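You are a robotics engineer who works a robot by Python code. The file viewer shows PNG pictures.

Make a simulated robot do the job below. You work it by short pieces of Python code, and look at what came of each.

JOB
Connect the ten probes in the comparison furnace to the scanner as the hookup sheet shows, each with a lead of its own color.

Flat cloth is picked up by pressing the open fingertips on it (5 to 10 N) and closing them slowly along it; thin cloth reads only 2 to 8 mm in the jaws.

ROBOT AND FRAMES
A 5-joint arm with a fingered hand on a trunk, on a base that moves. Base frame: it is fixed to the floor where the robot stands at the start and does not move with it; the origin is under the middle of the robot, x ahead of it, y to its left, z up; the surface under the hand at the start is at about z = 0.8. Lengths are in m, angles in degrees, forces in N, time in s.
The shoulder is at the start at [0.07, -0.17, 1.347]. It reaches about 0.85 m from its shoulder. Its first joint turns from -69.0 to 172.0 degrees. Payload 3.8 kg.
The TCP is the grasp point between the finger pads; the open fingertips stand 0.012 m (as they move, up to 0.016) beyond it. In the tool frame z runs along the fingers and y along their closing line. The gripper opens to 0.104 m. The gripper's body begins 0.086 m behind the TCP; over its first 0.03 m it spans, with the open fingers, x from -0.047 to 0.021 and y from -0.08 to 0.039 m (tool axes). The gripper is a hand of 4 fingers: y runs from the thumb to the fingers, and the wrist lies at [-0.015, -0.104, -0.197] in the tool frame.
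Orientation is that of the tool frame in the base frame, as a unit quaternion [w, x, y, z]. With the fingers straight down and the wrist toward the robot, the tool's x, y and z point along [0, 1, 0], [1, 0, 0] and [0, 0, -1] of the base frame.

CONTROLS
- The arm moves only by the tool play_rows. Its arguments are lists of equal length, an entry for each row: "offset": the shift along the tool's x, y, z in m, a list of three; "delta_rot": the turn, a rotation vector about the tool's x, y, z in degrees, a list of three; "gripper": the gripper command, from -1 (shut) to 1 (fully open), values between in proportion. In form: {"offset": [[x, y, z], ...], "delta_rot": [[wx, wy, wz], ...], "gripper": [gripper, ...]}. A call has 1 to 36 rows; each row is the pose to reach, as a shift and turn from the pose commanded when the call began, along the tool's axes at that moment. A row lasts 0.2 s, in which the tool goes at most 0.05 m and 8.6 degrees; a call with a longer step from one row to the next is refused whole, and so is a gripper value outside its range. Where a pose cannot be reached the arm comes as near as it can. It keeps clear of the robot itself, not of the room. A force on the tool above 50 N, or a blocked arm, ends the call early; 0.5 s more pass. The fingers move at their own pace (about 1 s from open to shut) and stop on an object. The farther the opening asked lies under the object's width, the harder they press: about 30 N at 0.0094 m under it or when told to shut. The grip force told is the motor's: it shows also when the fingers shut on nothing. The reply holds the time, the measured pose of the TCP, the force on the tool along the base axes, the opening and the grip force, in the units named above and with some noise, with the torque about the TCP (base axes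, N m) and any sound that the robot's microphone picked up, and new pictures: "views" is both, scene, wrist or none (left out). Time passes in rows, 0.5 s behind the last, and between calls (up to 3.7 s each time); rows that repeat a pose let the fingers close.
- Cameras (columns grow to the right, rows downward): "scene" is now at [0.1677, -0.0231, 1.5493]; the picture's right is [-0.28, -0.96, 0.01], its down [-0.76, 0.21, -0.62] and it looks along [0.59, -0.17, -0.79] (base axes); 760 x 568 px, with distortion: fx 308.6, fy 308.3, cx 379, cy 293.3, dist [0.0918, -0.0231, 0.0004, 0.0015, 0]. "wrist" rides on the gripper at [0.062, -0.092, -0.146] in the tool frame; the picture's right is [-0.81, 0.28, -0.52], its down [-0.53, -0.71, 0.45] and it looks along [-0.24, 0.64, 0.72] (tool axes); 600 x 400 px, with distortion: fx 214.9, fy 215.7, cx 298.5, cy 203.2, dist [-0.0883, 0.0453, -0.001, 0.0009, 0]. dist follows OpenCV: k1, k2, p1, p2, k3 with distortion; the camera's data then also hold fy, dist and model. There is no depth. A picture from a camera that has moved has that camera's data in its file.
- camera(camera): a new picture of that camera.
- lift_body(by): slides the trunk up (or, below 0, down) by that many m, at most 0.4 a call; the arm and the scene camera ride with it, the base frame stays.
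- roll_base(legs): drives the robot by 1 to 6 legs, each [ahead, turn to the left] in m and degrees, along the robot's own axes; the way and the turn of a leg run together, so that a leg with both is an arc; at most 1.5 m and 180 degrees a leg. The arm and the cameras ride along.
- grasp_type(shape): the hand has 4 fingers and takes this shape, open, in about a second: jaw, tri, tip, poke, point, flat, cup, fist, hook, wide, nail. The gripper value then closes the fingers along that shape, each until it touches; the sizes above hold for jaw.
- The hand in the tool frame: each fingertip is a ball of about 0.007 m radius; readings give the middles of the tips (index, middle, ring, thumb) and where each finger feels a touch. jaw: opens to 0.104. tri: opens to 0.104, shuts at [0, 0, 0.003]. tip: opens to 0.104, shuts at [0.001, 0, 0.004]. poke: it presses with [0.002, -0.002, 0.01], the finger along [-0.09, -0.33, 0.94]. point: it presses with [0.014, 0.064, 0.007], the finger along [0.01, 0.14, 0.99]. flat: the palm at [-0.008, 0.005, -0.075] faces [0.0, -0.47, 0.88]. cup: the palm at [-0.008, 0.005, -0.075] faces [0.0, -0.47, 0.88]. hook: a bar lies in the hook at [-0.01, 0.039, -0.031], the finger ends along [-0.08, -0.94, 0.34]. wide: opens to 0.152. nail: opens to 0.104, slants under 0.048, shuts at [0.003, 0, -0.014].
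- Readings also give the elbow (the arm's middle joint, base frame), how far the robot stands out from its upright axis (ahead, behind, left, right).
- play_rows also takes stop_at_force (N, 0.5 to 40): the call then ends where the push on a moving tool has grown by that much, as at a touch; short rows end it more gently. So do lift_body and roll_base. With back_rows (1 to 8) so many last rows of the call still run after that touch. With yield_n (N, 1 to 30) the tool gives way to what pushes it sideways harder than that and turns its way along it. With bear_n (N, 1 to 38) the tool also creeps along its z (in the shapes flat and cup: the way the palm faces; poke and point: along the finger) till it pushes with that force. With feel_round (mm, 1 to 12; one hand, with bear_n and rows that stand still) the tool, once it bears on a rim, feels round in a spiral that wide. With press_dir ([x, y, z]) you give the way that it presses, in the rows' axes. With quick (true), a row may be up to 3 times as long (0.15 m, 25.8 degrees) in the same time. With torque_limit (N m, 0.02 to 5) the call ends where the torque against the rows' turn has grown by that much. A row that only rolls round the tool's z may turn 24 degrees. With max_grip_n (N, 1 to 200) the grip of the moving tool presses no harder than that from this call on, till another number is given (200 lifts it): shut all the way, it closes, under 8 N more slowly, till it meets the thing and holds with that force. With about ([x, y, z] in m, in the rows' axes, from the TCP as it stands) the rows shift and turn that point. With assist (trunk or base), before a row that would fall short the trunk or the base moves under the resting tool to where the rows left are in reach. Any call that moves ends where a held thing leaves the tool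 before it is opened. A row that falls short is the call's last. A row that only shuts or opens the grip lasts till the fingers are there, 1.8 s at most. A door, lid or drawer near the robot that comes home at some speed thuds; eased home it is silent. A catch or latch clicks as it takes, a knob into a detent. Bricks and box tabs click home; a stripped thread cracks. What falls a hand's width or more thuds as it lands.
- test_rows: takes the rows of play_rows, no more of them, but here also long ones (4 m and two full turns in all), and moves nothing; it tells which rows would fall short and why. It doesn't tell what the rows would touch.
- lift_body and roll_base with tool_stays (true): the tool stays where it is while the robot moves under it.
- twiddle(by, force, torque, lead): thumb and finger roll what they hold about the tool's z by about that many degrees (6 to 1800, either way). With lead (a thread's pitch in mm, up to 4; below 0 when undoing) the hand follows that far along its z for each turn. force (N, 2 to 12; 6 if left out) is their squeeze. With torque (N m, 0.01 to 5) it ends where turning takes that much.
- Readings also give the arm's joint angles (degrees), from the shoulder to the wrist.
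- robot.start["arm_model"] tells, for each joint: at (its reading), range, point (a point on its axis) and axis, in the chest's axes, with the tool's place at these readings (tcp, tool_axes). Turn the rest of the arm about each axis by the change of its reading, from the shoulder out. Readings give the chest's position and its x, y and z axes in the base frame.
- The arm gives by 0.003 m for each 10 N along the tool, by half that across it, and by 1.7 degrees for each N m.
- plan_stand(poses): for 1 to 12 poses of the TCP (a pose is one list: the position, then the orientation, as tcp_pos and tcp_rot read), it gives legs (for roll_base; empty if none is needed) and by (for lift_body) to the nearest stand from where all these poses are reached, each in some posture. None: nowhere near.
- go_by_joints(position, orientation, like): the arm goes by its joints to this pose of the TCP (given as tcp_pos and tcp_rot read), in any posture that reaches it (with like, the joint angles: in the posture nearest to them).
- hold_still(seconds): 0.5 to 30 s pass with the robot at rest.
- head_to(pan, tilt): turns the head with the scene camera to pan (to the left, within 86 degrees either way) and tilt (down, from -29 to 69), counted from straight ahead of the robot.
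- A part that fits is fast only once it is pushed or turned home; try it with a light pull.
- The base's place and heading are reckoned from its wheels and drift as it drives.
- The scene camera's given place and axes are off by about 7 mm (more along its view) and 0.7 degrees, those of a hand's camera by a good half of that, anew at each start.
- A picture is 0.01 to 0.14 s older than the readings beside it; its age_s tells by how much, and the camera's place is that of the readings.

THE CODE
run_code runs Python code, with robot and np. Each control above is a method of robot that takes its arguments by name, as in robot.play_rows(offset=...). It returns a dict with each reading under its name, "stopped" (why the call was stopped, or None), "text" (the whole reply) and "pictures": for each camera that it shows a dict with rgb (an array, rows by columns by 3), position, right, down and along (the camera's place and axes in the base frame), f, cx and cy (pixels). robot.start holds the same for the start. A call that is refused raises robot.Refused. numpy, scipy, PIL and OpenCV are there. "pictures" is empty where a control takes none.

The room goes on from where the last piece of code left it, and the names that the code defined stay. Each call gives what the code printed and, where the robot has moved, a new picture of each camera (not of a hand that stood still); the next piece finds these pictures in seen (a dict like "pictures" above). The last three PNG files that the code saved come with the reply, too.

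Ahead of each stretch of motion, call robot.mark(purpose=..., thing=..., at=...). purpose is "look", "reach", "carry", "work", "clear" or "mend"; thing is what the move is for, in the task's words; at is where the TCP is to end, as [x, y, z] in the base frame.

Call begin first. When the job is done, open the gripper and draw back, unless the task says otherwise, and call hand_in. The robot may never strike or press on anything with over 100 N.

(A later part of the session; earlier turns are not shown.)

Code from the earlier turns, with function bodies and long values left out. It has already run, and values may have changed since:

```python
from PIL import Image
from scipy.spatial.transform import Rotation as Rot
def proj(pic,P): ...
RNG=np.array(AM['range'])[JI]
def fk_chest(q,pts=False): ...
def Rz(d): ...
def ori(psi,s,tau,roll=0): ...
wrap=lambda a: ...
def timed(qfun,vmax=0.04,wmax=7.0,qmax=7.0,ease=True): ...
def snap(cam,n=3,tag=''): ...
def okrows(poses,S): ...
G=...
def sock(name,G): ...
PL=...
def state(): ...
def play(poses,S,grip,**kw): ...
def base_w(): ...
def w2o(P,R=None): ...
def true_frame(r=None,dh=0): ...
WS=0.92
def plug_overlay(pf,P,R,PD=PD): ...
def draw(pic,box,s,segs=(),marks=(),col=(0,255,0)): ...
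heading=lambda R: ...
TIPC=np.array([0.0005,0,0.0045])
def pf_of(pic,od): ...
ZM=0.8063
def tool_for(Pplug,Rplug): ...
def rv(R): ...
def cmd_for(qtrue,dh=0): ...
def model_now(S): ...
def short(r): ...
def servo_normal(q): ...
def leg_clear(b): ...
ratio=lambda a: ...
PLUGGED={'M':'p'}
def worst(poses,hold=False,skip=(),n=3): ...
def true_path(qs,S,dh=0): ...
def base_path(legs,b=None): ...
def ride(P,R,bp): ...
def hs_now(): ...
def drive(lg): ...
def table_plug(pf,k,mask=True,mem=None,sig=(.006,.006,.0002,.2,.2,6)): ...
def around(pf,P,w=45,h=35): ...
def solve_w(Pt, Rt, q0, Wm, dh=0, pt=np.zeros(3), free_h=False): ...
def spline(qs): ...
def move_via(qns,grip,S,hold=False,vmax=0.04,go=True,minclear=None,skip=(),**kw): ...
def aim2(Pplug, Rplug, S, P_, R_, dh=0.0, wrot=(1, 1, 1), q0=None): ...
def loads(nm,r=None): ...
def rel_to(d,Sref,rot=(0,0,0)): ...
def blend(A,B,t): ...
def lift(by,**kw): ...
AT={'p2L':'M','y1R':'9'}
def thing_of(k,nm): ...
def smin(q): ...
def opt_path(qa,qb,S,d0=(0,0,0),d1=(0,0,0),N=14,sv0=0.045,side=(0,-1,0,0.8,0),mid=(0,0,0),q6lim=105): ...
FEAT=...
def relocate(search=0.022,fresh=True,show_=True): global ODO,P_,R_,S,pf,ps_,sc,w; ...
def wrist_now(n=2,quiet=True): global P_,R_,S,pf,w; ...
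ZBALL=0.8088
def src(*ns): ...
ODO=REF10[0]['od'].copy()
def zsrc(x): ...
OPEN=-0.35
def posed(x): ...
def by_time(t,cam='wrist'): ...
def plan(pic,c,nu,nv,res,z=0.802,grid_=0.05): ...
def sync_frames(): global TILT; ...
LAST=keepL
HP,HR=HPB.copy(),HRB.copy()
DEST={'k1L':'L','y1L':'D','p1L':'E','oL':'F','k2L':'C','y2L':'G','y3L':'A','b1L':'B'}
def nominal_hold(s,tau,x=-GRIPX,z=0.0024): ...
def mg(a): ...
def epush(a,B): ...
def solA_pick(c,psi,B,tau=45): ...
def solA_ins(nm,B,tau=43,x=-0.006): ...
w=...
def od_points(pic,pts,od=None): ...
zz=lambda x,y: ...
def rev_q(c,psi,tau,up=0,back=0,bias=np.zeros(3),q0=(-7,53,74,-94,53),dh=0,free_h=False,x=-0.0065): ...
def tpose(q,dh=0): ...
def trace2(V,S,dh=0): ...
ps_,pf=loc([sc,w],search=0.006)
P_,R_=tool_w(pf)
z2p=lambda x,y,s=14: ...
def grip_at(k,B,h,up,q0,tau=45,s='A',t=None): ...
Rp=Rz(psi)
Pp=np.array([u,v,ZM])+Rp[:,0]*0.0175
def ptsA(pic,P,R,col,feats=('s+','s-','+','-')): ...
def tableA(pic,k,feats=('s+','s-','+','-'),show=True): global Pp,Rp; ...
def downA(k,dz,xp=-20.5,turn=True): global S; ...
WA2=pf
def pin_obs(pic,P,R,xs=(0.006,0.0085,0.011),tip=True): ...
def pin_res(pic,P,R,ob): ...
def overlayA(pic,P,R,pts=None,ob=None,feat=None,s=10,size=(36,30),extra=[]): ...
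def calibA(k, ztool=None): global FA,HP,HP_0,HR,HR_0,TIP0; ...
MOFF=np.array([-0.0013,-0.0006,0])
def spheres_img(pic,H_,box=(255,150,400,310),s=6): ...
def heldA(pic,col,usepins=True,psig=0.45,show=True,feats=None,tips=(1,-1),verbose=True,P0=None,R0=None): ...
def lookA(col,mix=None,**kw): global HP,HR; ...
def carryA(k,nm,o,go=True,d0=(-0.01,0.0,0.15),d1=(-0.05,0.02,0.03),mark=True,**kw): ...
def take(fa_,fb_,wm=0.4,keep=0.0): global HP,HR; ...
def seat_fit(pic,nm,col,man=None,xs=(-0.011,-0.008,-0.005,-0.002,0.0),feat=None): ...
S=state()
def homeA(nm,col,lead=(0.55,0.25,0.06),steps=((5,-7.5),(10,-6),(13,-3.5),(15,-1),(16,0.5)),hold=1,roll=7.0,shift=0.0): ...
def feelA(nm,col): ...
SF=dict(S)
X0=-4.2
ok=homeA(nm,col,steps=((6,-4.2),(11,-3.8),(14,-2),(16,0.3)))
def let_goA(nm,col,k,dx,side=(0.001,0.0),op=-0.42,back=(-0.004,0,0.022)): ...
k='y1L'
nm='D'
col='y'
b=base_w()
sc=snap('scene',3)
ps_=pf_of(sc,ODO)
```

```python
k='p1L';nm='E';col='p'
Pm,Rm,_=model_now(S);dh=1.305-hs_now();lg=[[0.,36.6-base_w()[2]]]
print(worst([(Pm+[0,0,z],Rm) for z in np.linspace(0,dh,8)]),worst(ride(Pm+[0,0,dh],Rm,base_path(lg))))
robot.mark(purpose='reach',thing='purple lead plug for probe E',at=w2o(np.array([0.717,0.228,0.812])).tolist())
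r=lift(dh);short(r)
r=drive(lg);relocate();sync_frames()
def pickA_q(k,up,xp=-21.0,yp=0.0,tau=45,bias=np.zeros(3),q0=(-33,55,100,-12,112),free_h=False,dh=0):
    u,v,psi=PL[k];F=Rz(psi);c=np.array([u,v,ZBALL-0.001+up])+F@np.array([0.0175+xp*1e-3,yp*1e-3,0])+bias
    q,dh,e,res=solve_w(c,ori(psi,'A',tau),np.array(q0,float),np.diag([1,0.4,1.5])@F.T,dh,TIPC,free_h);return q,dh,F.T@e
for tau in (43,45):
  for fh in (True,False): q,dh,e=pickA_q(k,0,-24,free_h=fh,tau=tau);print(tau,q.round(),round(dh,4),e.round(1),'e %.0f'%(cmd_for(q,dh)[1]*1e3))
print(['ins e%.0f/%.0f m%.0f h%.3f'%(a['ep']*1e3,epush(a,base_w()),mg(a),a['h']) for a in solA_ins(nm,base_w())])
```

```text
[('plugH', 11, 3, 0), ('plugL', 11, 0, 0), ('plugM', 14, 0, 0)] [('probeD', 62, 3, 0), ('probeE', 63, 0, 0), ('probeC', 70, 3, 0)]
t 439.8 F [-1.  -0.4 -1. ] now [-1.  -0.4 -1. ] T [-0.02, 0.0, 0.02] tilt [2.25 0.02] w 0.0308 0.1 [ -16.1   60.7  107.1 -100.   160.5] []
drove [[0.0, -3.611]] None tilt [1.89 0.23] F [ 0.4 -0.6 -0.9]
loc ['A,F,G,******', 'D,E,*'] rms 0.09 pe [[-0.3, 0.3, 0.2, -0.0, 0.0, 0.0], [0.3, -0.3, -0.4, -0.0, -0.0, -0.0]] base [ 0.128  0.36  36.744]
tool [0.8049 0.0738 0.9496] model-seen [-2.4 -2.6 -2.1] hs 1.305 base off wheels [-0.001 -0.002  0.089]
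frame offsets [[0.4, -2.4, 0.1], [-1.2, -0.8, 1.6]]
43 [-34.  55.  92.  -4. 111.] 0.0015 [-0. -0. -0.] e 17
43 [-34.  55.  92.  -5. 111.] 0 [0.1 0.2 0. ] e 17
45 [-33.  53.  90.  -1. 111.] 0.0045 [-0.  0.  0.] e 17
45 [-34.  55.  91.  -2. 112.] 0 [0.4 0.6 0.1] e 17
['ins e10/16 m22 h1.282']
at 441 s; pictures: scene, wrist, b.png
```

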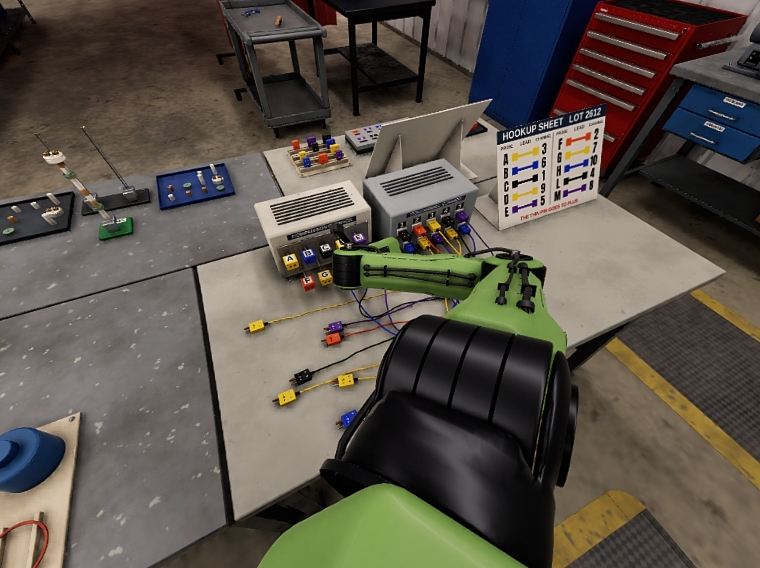

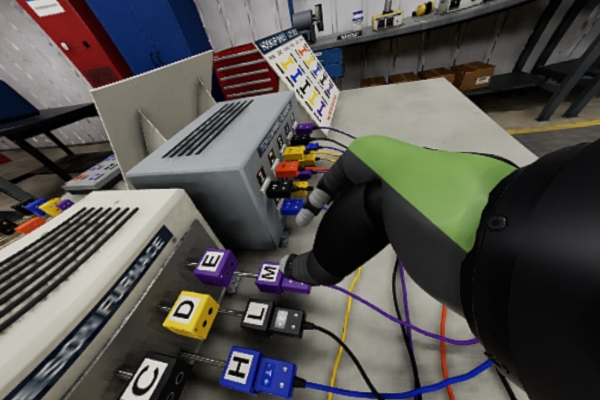

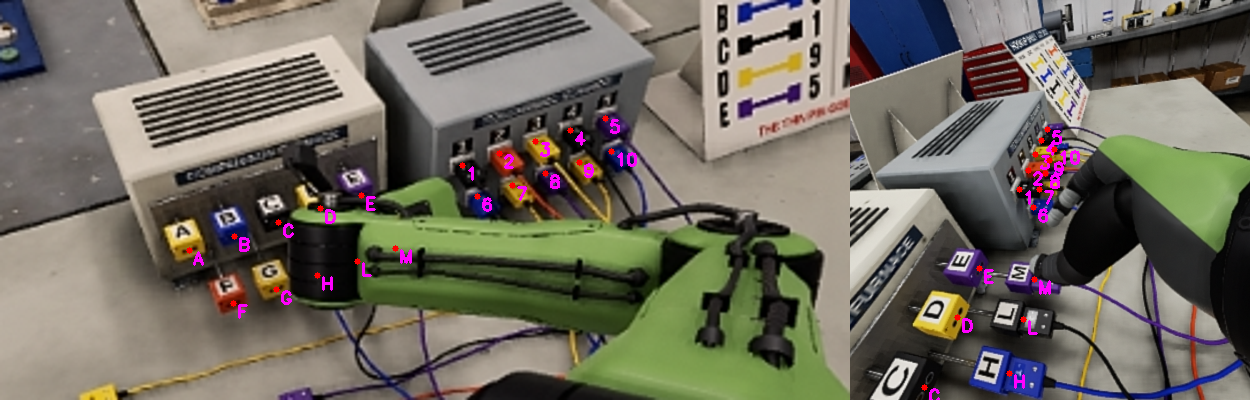

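```python
def reachA(k,up=0.017,xp=-21.0,yp=0.0,tau=45,d0=(-0.05,0.02,0.03),d1=(0,0,0.12),go=True,grip=OPEN,q0=(-33,55,100,-12,112),bias=np.array([0.0005,-0.0015,0.001])):
    S=state();q0_,_,e0=pickA_q(k,0,xp,yp,tau,bias,q0);q2,_,e2=pickA_q(k,up,xp,yp,tau,bias,q0_);print('pick q',q0_.round(),'turn err',e0.round(1),'hover',e2.round(1),'e %.0f'%(cmd_for(q0_)[1]*1e3))
    V=opt_path(S['q'],cmd_for(q2)[0],S,d0=d0,d1=d1,sv0=0.06);print('min sv %.3f'%min(smin(q) for q in V))
    if not go: trace2(V,S)
    es=true_path(timed(spline([S['q']]+list(V)),0.04,7.5,8.0),S)[1]
    return move_via(V,grip,S,go=go and es.max()<0.0235,minclear=8)
reachA(k,xp=-30,yp=-3,tau=43,go=False,grip=-0.42)
```

```text
pick q [-35.  56.  91.  -4. 112.] turn err [0.5 0.7 0.1] hover [1.9 4.6 0.4] e 17
min sv 0.055
[-16.  60. 101. -92. 157.] [0.799 0.073 0.949] z [ 0.69 -0.09 -0.72] cam [0.74 0.18 1.09] e 7 r 0.37
[-20.  62. 106. -94. 154.] [0.785 0.082 0.956] z [ 0.66 -0.08 -0.75] cam [0.73 0.19 1.09] e 8 r 0.35
[-23.  64. 111. -93. 151.] [0.773 0.096 0.958] z [ 0.63 -0.05 -0.78] cam [0.71 0.21 1.09] e 9 r 0.34
[-26.  66. 114. -91. 148.] [0.764 0.112 0.956] z [ 0.59 -0.   -0.81] cam [0.69 0.22 1.09] e 10 r 0.35
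[-29.  67. 116. -87. 145.] [0.757 0.129 0.949] z [ 0.55  0.05 -0.83] cam [0.68 0.23 1.09] e 11 r 0.36
[-31.  68. 117. -81. 142.] [0.752 0.146 0.938] z [ 0.5   0.12 -0.86] cam [0.67 0.24 1.08] e 12 r 0.40
[-34.  69. 116. -74. 140.] [0.748 0.162 0.925] z [ 0.45  0.18 -0.88] cam [0.66 0.24 1.07] e 12 r 0.47
[-36.  69. 115. -67. 137.] [0.746 0.178 0.912] z [ 0.39  0.24 -0.89] cam [0.66 0.25 1.06] e 12 r 0.58
[-37.  70. 114. -59. 135.] [0.744 0.195 0.899] z [ 0.33  0.3  -0.9 ] cam [0.65 0.25 1.05] e 11 r 0.60
[-39.  71. 112. -51. 133.] [0.741 0.208 0.885] z [ 0.27  0.35 -0.9 ] cam [0.65 0.25 1.04] e 9 r 0.45
[-40.  72. 109. -43. 130.] [0.736 0.216 0.873] z [ 0.22  0.39 -0.9 ] cam [0.64 0.25 1.03] e 7 r 0.33
[-41.  71. 107. -35. 128.] [0.732 0.22  0.862] z [ 0.17  0.43 -0.89] cam [0.64 0.24 1.02] e 7 r 0.26
[-41.  71. 103. -27. 126.] [0.73  0.224 0.854] z [ 0.13  0.47 -0.87] cam [0.64 0.23 1.02] e 9 r 0.21
[-41.  69. 100. -19. 124.] [0.727 0.224 0.844] z [ 0.09  0.52 -0.85] cam [0.63 0.22 1.01] e 10 r 0.19
[-40.  67.  96. -11. 122.] [0.723 0.223 0.835] z [ 0.06  0.57 -0.82] cam [0.63 0.2  1.  ] e 12 r 0.19
[-40.  65.  93.  -6. 121.] [0.721 0.222 0.828] z [ 0.04  0.6  -0.8 ] cam [0.63 0.19 0.99] e 14 r 0.19
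[-39.  65.  91.  -3. 120.] [0.72  0.221 0.826] z [ 0.04  0.62 -0.78] cam [0.63 0.19 0.98] e 15 r 0.19
[('table', 16, 0, 16), ('plugH', 39, 2, 16), ('plugL', 61, 10, 16)]
path rows 17 offset [7, 8, 9, 10, 11, 12, 12, 12, 11, 9, 7, 7, 9, 10, 12, 14, 15] min ratio 0.19 centres [0.4, 0.0, 0.4, -0.0, 0.8, 0.8] clear [('table', 16, 0, 16), ('plugH', 39, 2, 16), ('plugL', 61, 10, 16)] 
NOT RUN
at 441 s; pictures: scene, wrist
```

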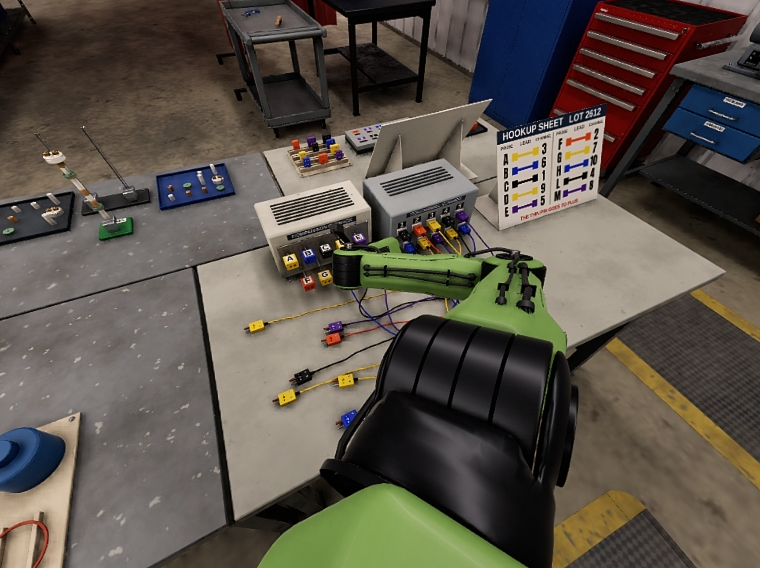

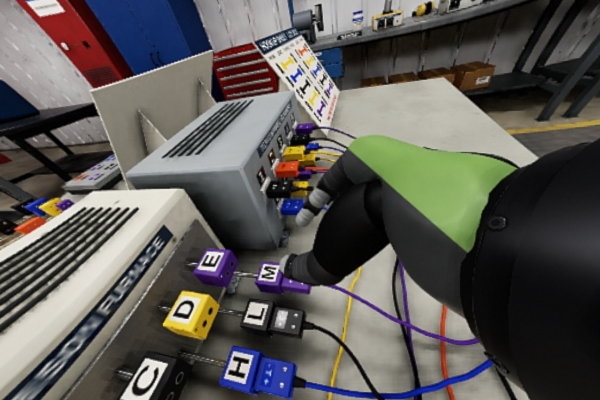

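```python
r=reachA(k,xp=-30,yp=-3,tau=43,grip=-0.42)
def hoverA(k,others=(),half=(45,40)):
    global Pp,Rp
    wrist_now(3,False);print('model-seen',((model_now(S)[0]-P_)*1e3).round(1),zsrc(w));ov=[]
    for k_ in (k,)+tuple(others):
        u,v,psi=PL[k_];R=Rz(psi);P=np.array([u,v,ZM])+R[:,0]*0.0175;ov+=plug_overlay(pf,P,R)
        if k_==k: Pp,Rp=P,R
    t=np.array(LAST['fingertips']);print('tips in plug frame',((P_+t[[0,3]]@R_.T-Pp)@Rp*1e3).round(1).tolist())
    box=around(pf,Pp-Rp[:,0]*0.015,*half);Image.fromarray(np.hstack([draw(pf,box,8,ov,[(proj(pf,Pp+(np.array(list(FEAT.values()))+MOFF)@Rp.T),(255,0,0))]),draw(pf,box,8,[])])).save('a.png')
if r is not None: hoverA(k,('oL',))
```

```text
pick q [-35.  56.  91.  -4. 112.] turn err [0.5 0.7 0.1] hover [1.9 4.6 0.4] e 17
min sv 0.055
path rows 17 offset [7, 8, 9, 10, 11, 12, 12, 12, 11, 9, 7, 7, 9, 10, 12, 14, 15] min ratio 0.19 centres [0.4, 0.0, 0.4, -0.0, 0.8, 0.8] clear [('table', 16, 0, 16), ('plugH', 39, 2, 16), ('plugL', 61, 10, 16)] 
t 445.0 F [-0.6 -0.1 -0.3] now [-0.6 -0.1 -0.3] T [-0.02, 0.0, -0.01] tilt [1.93 0.21] w 0.0308 0.0 [-38.3  62.7  97.  -10.3 117.1] []
loc ['A,B,D,E,F,G,'] rms 0.08 pe [[-0.2, 0.2, 0.7, -0.2, -0.0, 0.0]] base [ 0.128  0.36  36.77 ]
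model-seen [-1.  -1.  -0.1] [0.8296 0.8303 0.8288 1.3091]
tips in plug frame [[-31.1, -26.8, 19.0], [-33.7, 18.5, 20.6]]
at 445 s; pictures: scene, wrist, a.png
```

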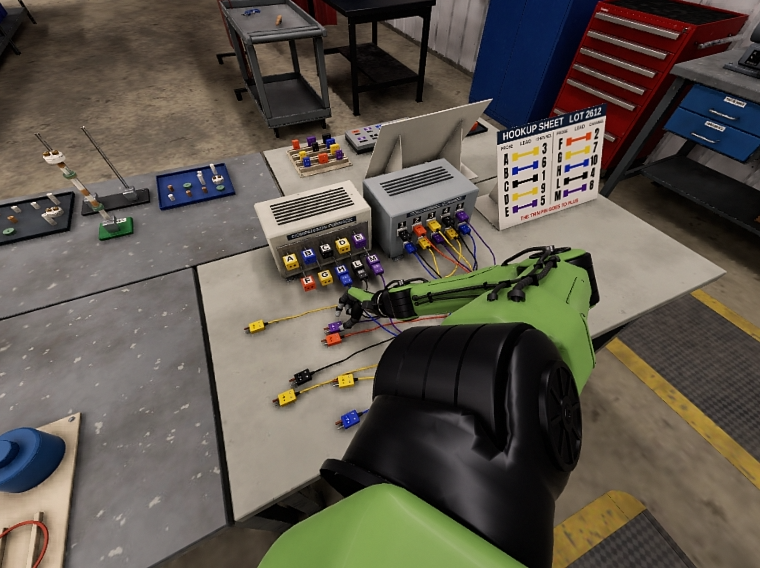

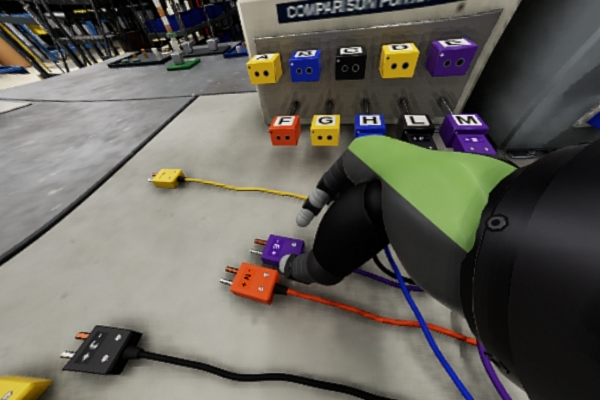

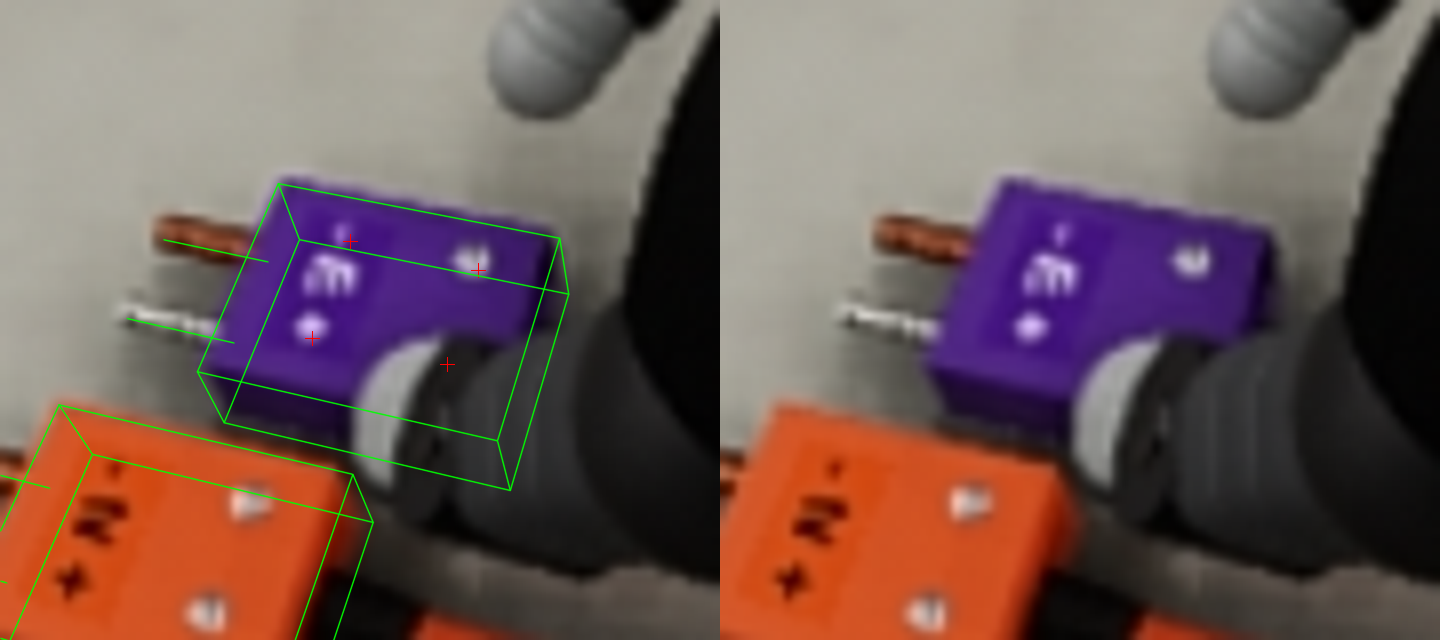

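```python
import time
hoverA('p1L',('oL',),half=(55,50))
print(LAST['text'][:1500])
Image.fromarray(w['rgb']).resize((1200,800),Image.LANCZOS).save('b.png')
```

```text
loc ['A,B,D,E,F,G,'] rms 0.08 pe [[-0.1, 0.2, 0.7, -0.2, -0.0, 0.0]] base [ 0.128  0.36  36.777]
model-seen [-1.  -0.9 -0.1] [0.8296 0.8303 0.8288 1.3091]
tips in plug frame [[-31.1, -26.8, 19.0], [-33.7, 18.5, 20.6]]
clock: 445.0
tcp_pos: [0.7841, 0.0265, 0.8303]
tcp_rot: [-0.204, 0.774, 0.54, 0.261]
wrist_force: [-0.6, 0.0, -0.3]
ft_torque: [-0.02, 0.0, -0.01]
grip_width: 0.0308
finger_force: 0.0
shape: tip
fingertips: [[0.0001, 0.023, 0.0039], [-0.0085, -0.0039, -0.0476], [-0.025, -0.0077, -0.0564], [-0.0016, -0.0223, 0.0025]]
joint angles: [-38.3, 62.7, 0.0, 97.0, 0.0, -10.3, 117.1]
elbow: [0.4237, -0.1323, 1.1668]
joints allow a turn about the tool's z of: [0.0, 0.0]
trunk travel left (down, up): [-0.758, 0.182]
robot x, y, heading: [0.2413, 0.3026, 23.0]
stands out: [0.422, 0.272, 0.31, 0.583]
chest position: [0.2611, 0.2638, 1.3091]
chest axes: [[0.9183, 0.3959, -0.0036], [-0.3955, 0.9178, 0.0336], [0.0166, -0.0295, 0.9994]]
head pan, tilt: [-62.1, 50.1]
stops so far: 7
at 445 s; pictures: scene, wrist, a.png, b.png
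```

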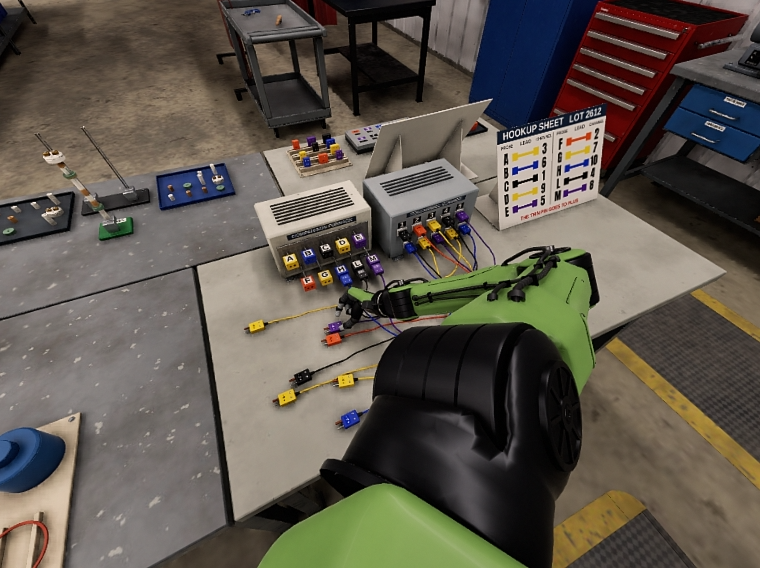

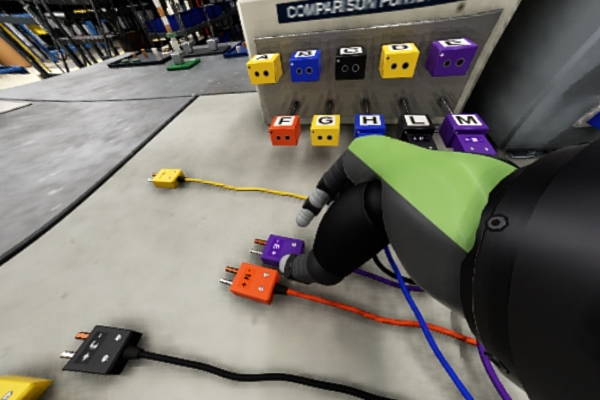

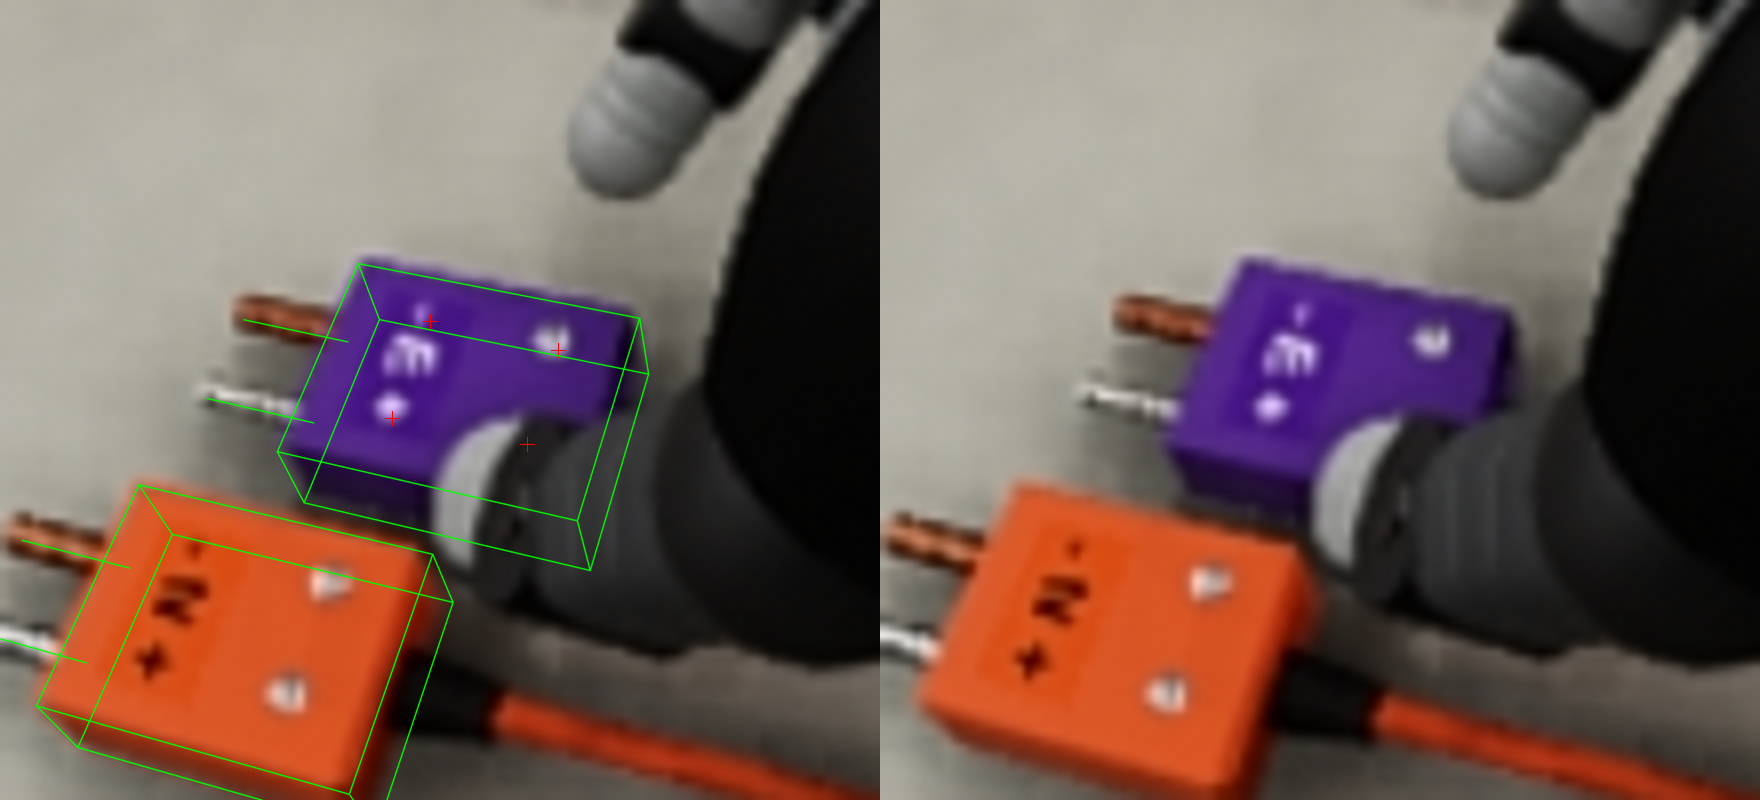

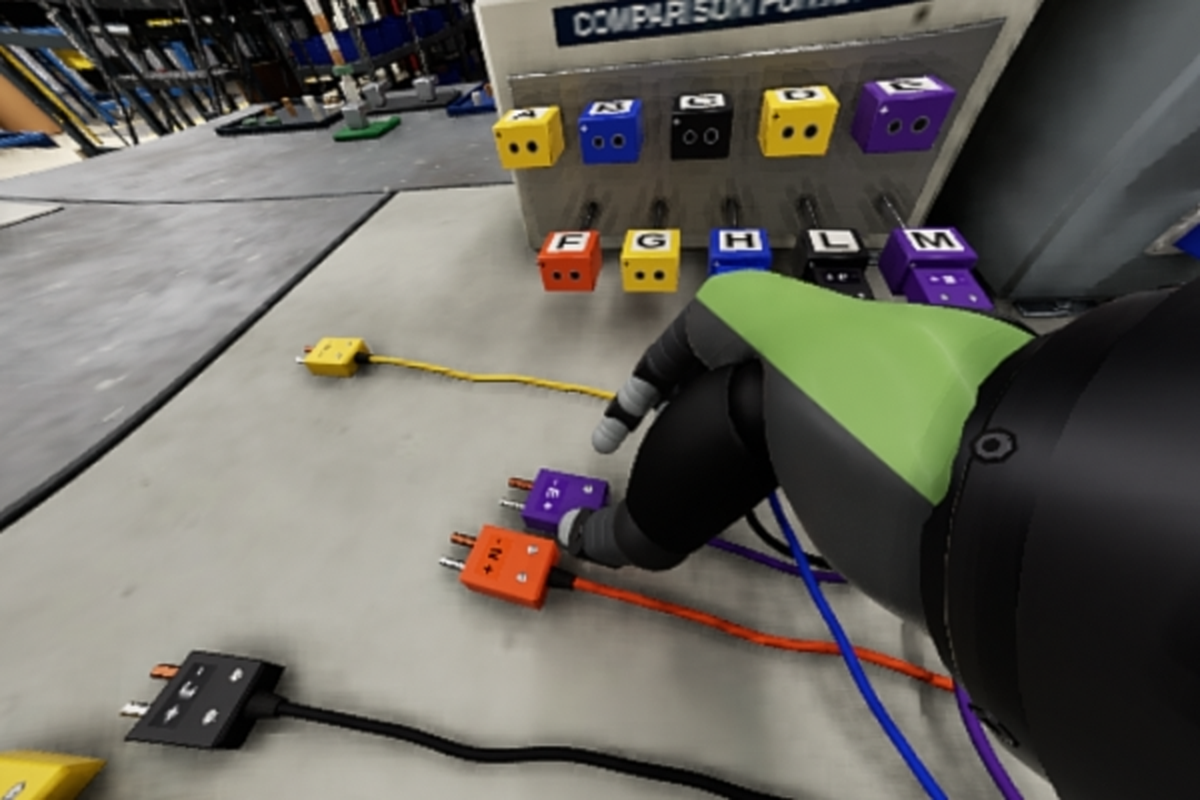

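```python
S=state();c=Rp.T@(P_+R_@TIPC-Pp)*1e3;print(c)
yaw=float(wrap(heading(Rp)-heading(R_@nominal_hold('A',43)[1])));print('yaw',yaw)
d1=Rp@np.array([-30.5-c[0],-2.7-c[1],0])*1e-3
dz=0.8125-P_[2];print(dz)
ps=[rel_to(d1+[0,0,dz*0.45],S,rot=(0,0,yaw*0.5)),rel_to(d1+[0,0,dz],S,rot=(0,0,yaw))]
f=okrows(ps,S);print(f,[cmd_for(model_now(S)[2])[1]])
if not f and abs(yaw)<4:
    r=play(ps,S,-0.42);short(r);print(r.get('touch'));hoverA('p1L',('oL',),half=(55,50))
```

```text
[-30.5967  -3.777   19.6044]
yaw -0.6229159693976385
-0.01661656187020244
None [np.float64(0.013859837166488368)]
t 445.9 F [0.2 0.7 0.2] now [0.2 0.7 0.2] T [-0.02, 0.0, 0.0] tilt [1.92 0.21] w 0.0308 0.0 [-35.6  57.2  94.7 -10.  111.9] []
None
loc ['A,B,D,E,F,G,'] rms 0.07 pe [[0.4, 0.2, 0.6, 0.0, -0.0, -0.0]] base [ 0.128  0.361 36.759]
model-seen [ 0.  -1.6  0.2] [0.8125 0.8121 0.8125 1.3091]
tips in plug frame [[-31.2, -24.7, 2.7], [-32.7, 20.6, 3.1]]
at 446 s; pictures: scene, wrist, a.png
```

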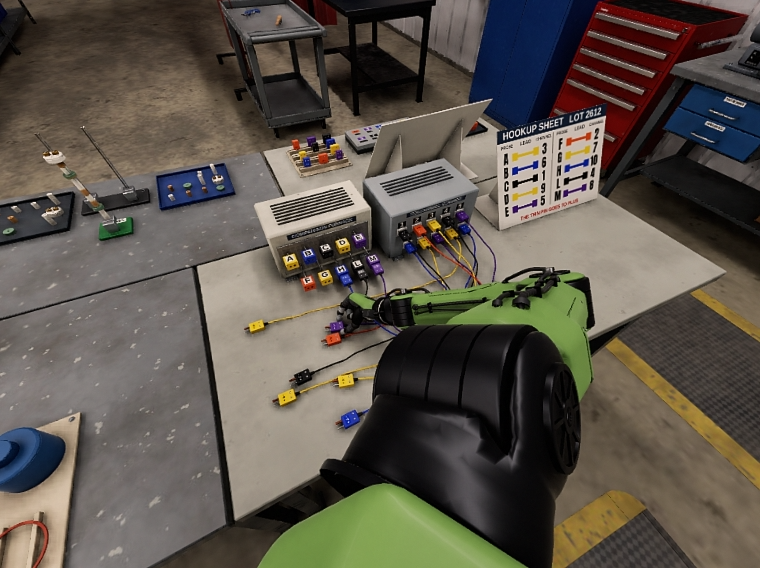

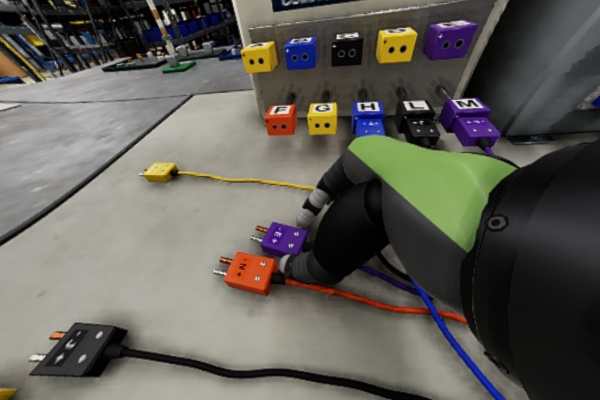

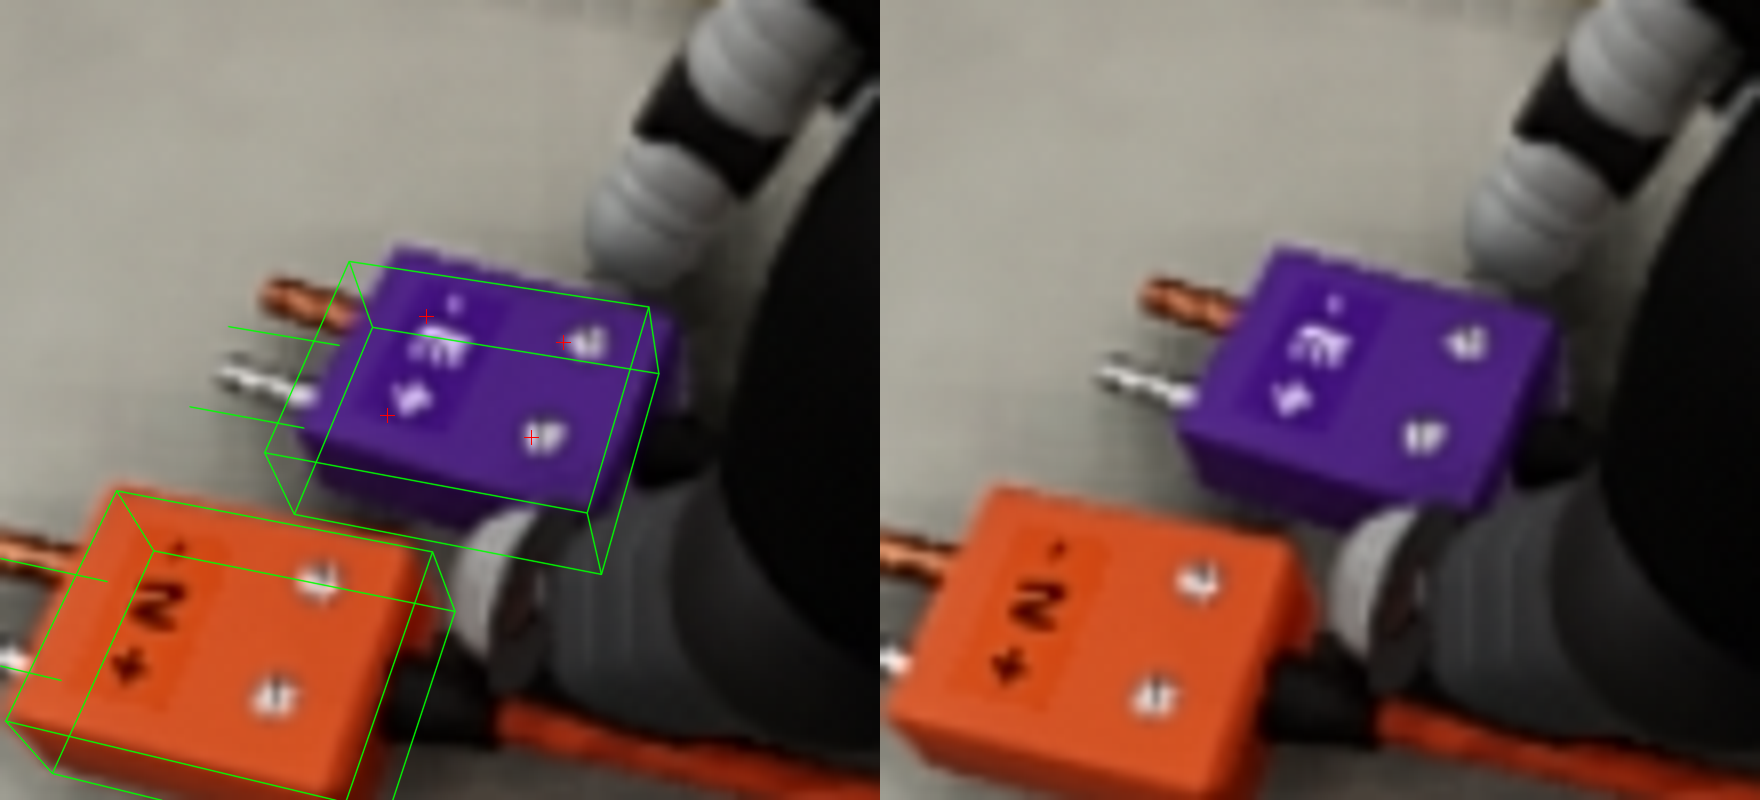

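```python
u,v,psi=PL['p1L'];Rr=Rz(psi);c_=np.array([u,v,0])+Rr@np.array([-0.003,-0.002,0]);PL['p1L']=(c_[0],c_[1],psi-3)
tableA(pf,'p1L');t=np.array(LAST['fingertips']);print('tips in plug frame',((P_+t[[0,3]]@R_.T-Pp)@Rp*1e3).round(1).tolist())
```

```text
p1L [ 0.7197  0.2316 76.7875] moved [-0.1 -0.2 -3.7] res {'s+': [0.0, -0.0], 's-': [0.1, -0.2], '+': [-0.9, 0.1], '-': [0.2, 0.1]}
tip centre in plug frame [-26.9  -1.    2.7] hand turn [0.2 6.1 5.8] [0.8125 0.8121 0.8125 1.3091]
tips in plug frame [[-25.3, -23.9, 2.7], [-32.0, 20.9, 3.1]]
at 446 s; pictures: a.png
```

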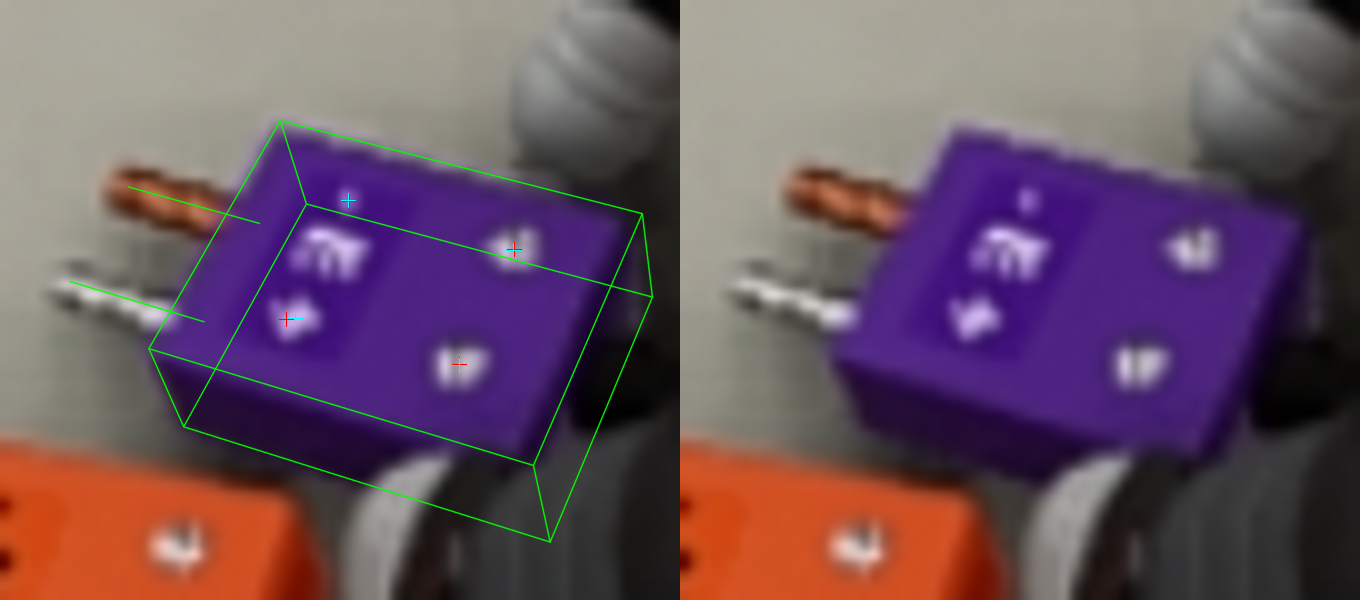

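```python
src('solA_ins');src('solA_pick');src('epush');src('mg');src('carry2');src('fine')
S=state();Pm,Rm,qm=model_now(S)
for yaw in (0,-3,-5,-6):
    d=Rp@np.array([4.0,1.0,-1.2])*1e-3
    q,_,e,res=solve_w(Pm+Rm@TIPC+d,Rz(yaw)@Rm,qm,np.eye(3),0,TIPC)
    print(yaw,q.round(1),e.round(1),'e',cmd_for(q)[1].round(4))
    q,_,e,res=solve_w(Pm+Rm@TIPC+d,Rz(yaw)@Rm,qm,np.diag([1,0.3,1.5])@Rp.T,0,TIPC)
    print('  w',q.round(1),(Rp.T@e).round(1),'e',cmd_for(q)[1].round(4))
O,Rs=sock('E',G);HPs,HRs=HP.copy(),HR.copy()
for tau in (35,39,43,47):
    HP,HR=nominal_hold('A',tau,x=-0.024)
    q,dh,e=aim2(O+Rs[:,0]*-0.006,Rs,S,P_,R_,None,q0=[-15,57,106,-98,159]);print(tau,q.round(),'dh %.3f'%dh,e.round(1),'e %.0f'%(cmd_for(q,dh)[1]*1e3))
HP,HR=HPs,HRs;print(RNG)
```

```text
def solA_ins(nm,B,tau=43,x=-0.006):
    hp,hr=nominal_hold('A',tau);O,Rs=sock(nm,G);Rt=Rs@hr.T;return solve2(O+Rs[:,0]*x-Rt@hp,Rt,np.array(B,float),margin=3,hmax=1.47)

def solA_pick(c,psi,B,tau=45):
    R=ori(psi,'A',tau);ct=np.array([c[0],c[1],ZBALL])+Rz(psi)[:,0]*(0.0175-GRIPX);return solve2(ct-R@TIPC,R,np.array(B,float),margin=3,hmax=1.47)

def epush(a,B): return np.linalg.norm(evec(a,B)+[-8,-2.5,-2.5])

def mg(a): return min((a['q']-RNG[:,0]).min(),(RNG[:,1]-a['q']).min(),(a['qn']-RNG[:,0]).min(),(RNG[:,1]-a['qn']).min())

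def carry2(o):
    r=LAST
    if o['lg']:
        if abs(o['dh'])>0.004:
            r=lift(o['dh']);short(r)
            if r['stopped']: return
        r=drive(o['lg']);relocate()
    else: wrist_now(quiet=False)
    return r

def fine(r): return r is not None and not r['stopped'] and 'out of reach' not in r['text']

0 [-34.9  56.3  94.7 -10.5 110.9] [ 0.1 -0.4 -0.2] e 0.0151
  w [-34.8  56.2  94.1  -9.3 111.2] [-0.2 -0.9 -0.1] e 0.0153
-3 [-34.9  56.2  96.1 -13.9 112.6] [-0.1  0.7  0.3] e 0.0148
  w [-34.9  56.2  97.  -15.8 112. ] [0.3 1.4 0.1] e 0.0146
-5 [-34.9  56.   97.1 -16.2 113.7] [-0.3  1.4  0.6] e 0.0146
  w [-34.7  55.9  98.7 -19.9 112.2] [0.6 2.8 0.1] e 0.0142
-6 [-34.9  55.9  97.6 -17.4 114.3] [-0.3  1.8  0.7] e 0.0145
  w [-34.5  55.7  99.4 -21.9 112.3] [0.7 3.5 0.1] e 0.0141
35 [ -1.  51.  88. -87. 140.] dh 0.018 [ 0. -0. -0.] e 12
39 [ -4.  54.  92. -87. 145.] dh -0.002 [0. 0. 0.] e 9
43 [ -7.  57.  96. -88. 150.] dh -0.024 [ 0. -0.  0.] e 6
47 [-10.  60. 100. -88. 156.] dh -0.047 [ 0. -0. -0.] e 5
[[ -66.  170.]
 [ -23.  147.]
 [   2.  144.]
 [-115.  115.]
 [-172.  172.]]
at 446 s; pictures: scene, wrist
```

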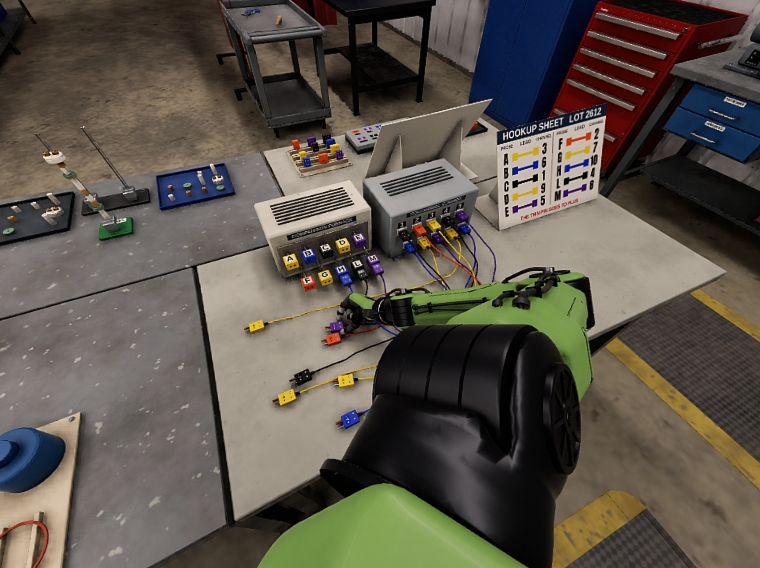

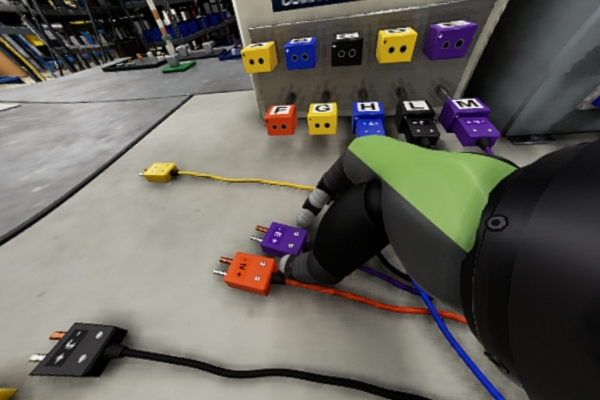

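```python
S=state();d=Rp@np.array([4.0,0.6,-1.3])*1e-3
p=rel_to(d,S,rot=(0,0,-5.5));f=okrows([p],S);print(f)
if not f:
    r=play([p,p],S,[-0.42,-1]);short(r);print(r.get('touch'));wrist_now(3,True)
    tableA(pf,'p1L');t=np.array(LAST['fingertips']);print('tips in plug frame',((P_+t[[0,3]]@R_.T-Pp)@Rp*1e3).round(1).tolist())
```

```text
None
t 447.0 F [ 0.4 -0.6  3.4] now [ 0.4 -0.6  3.4] T [0.02, -0.05, 0.01] tilt [1.91 0.2 ] w 0.0195 30.0 [-34.4  55.5  97.1 -16.8 113.3] []
[[0.0012, 0.013, 0.0049], None, None, [-0.0014, -0.0121, 0.0032]]
p1L [ 0.7236  0.2305 73.2274] moved [ 3.9 -1.1 -3.6] res {'s+': [0.0, -0.1], 's-': [0.0, -0.1], '+': [-0.5, 0.1], '-': [0.3, 0.2]}
tip centre in plug frame [-22.1   1.6   1.7] hand turn [1.4 6.7 4.6] [0.8119 0.8116 0.8111 1.309 ]
tips in plug frame [[-21.0, -14.6, 2.7], [-24.0, 19.2, 3.7]]
at 447 s; pictures: scene, wrist, a.png
```

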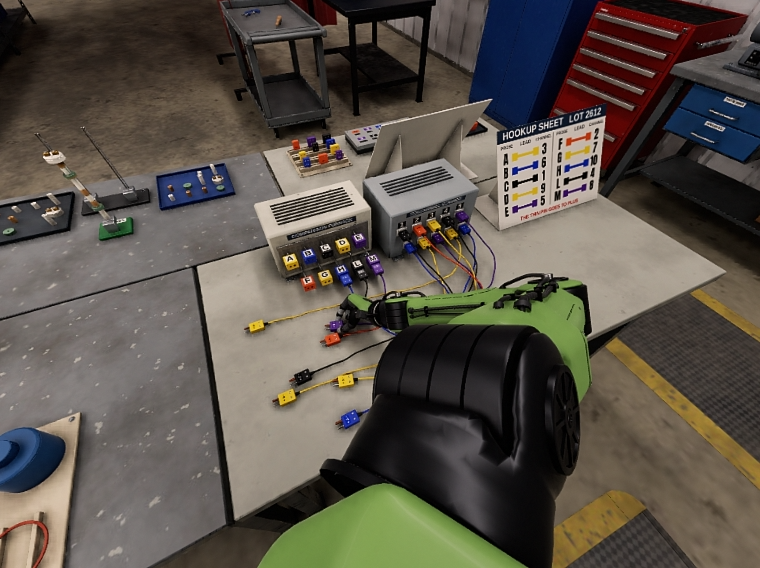

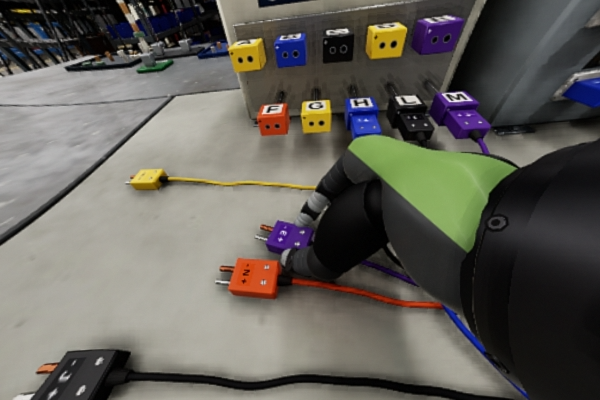

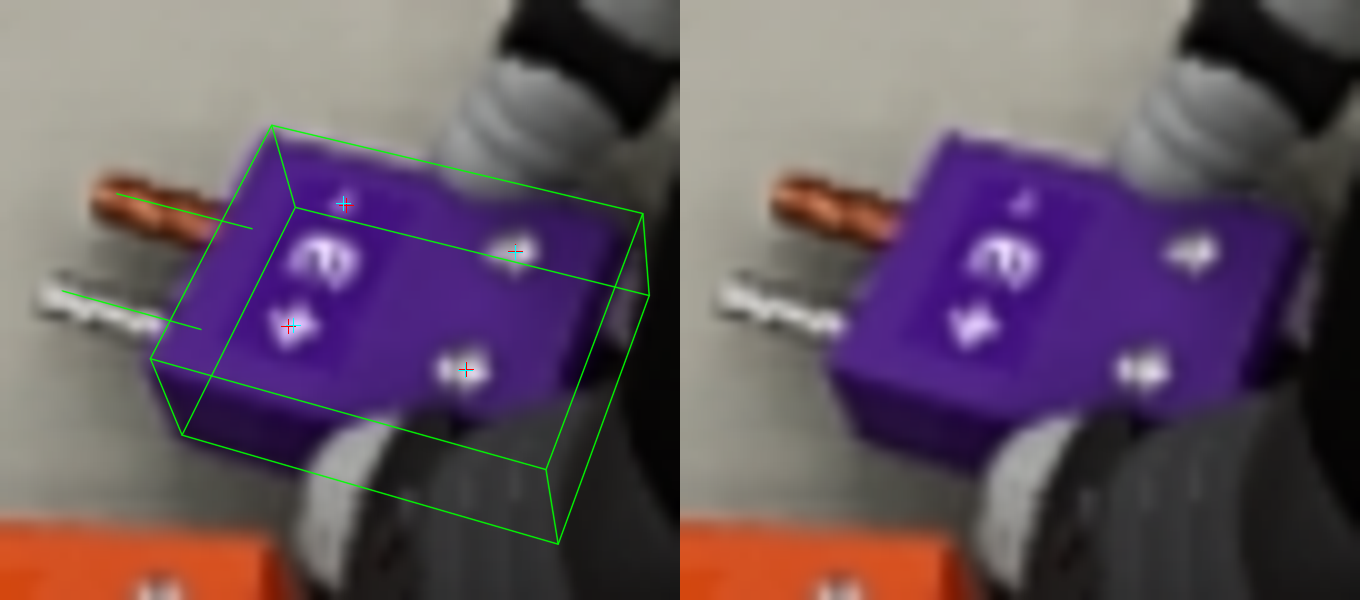

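```python
k,nm,col='p1L','E','p'
calibA(k)
O,Rs=sock(nm,G)
q,dh,e=aim2(O+Rs[:,0]*-0.006,Rs,S,P_,R_,None,q0=[-15,57,106,-98,159]);print(q.round(),'dh %.3f'%dh,e.round(1),'e %.0f'%(cmd_for(q,dh)[1]*1e3))
q,dh0,e=aim2(O+Rs[:,0]*-0.006,Rs,S,P_,R_,0.,q0=q);print(q.round(),e.round(1),'e %.0f'%(cmd_for(q,0)[1]*1e3))
```

```text
shift from marks [1.3 0.8 0.6] pin res [-0.   0.2 -0.2  0.1  0.   0.2 -0.2 -0.2]
{'s+': [-27.1, 5.6, 6.3], 's-': [-27.3, -6.4, 6.3], '+': [-11.7, 5.6, 6.3], '-': [-11.1, -7.2, 6.3]}
tips in plug [[-22.5, -15.1, 2.7], [-25.1, 18.6, 3.7]] tau 38.2 pin tip [29.   3.7 29. ]
[ -6.  52.  89. -79. 144.] dh 0.031 [-0. -0. -0.] e 13
[ -7.  55.  93. -84. 145.] [-2.  -1.4 -0.9] e 8
at 447 s; pictures: a.png
```

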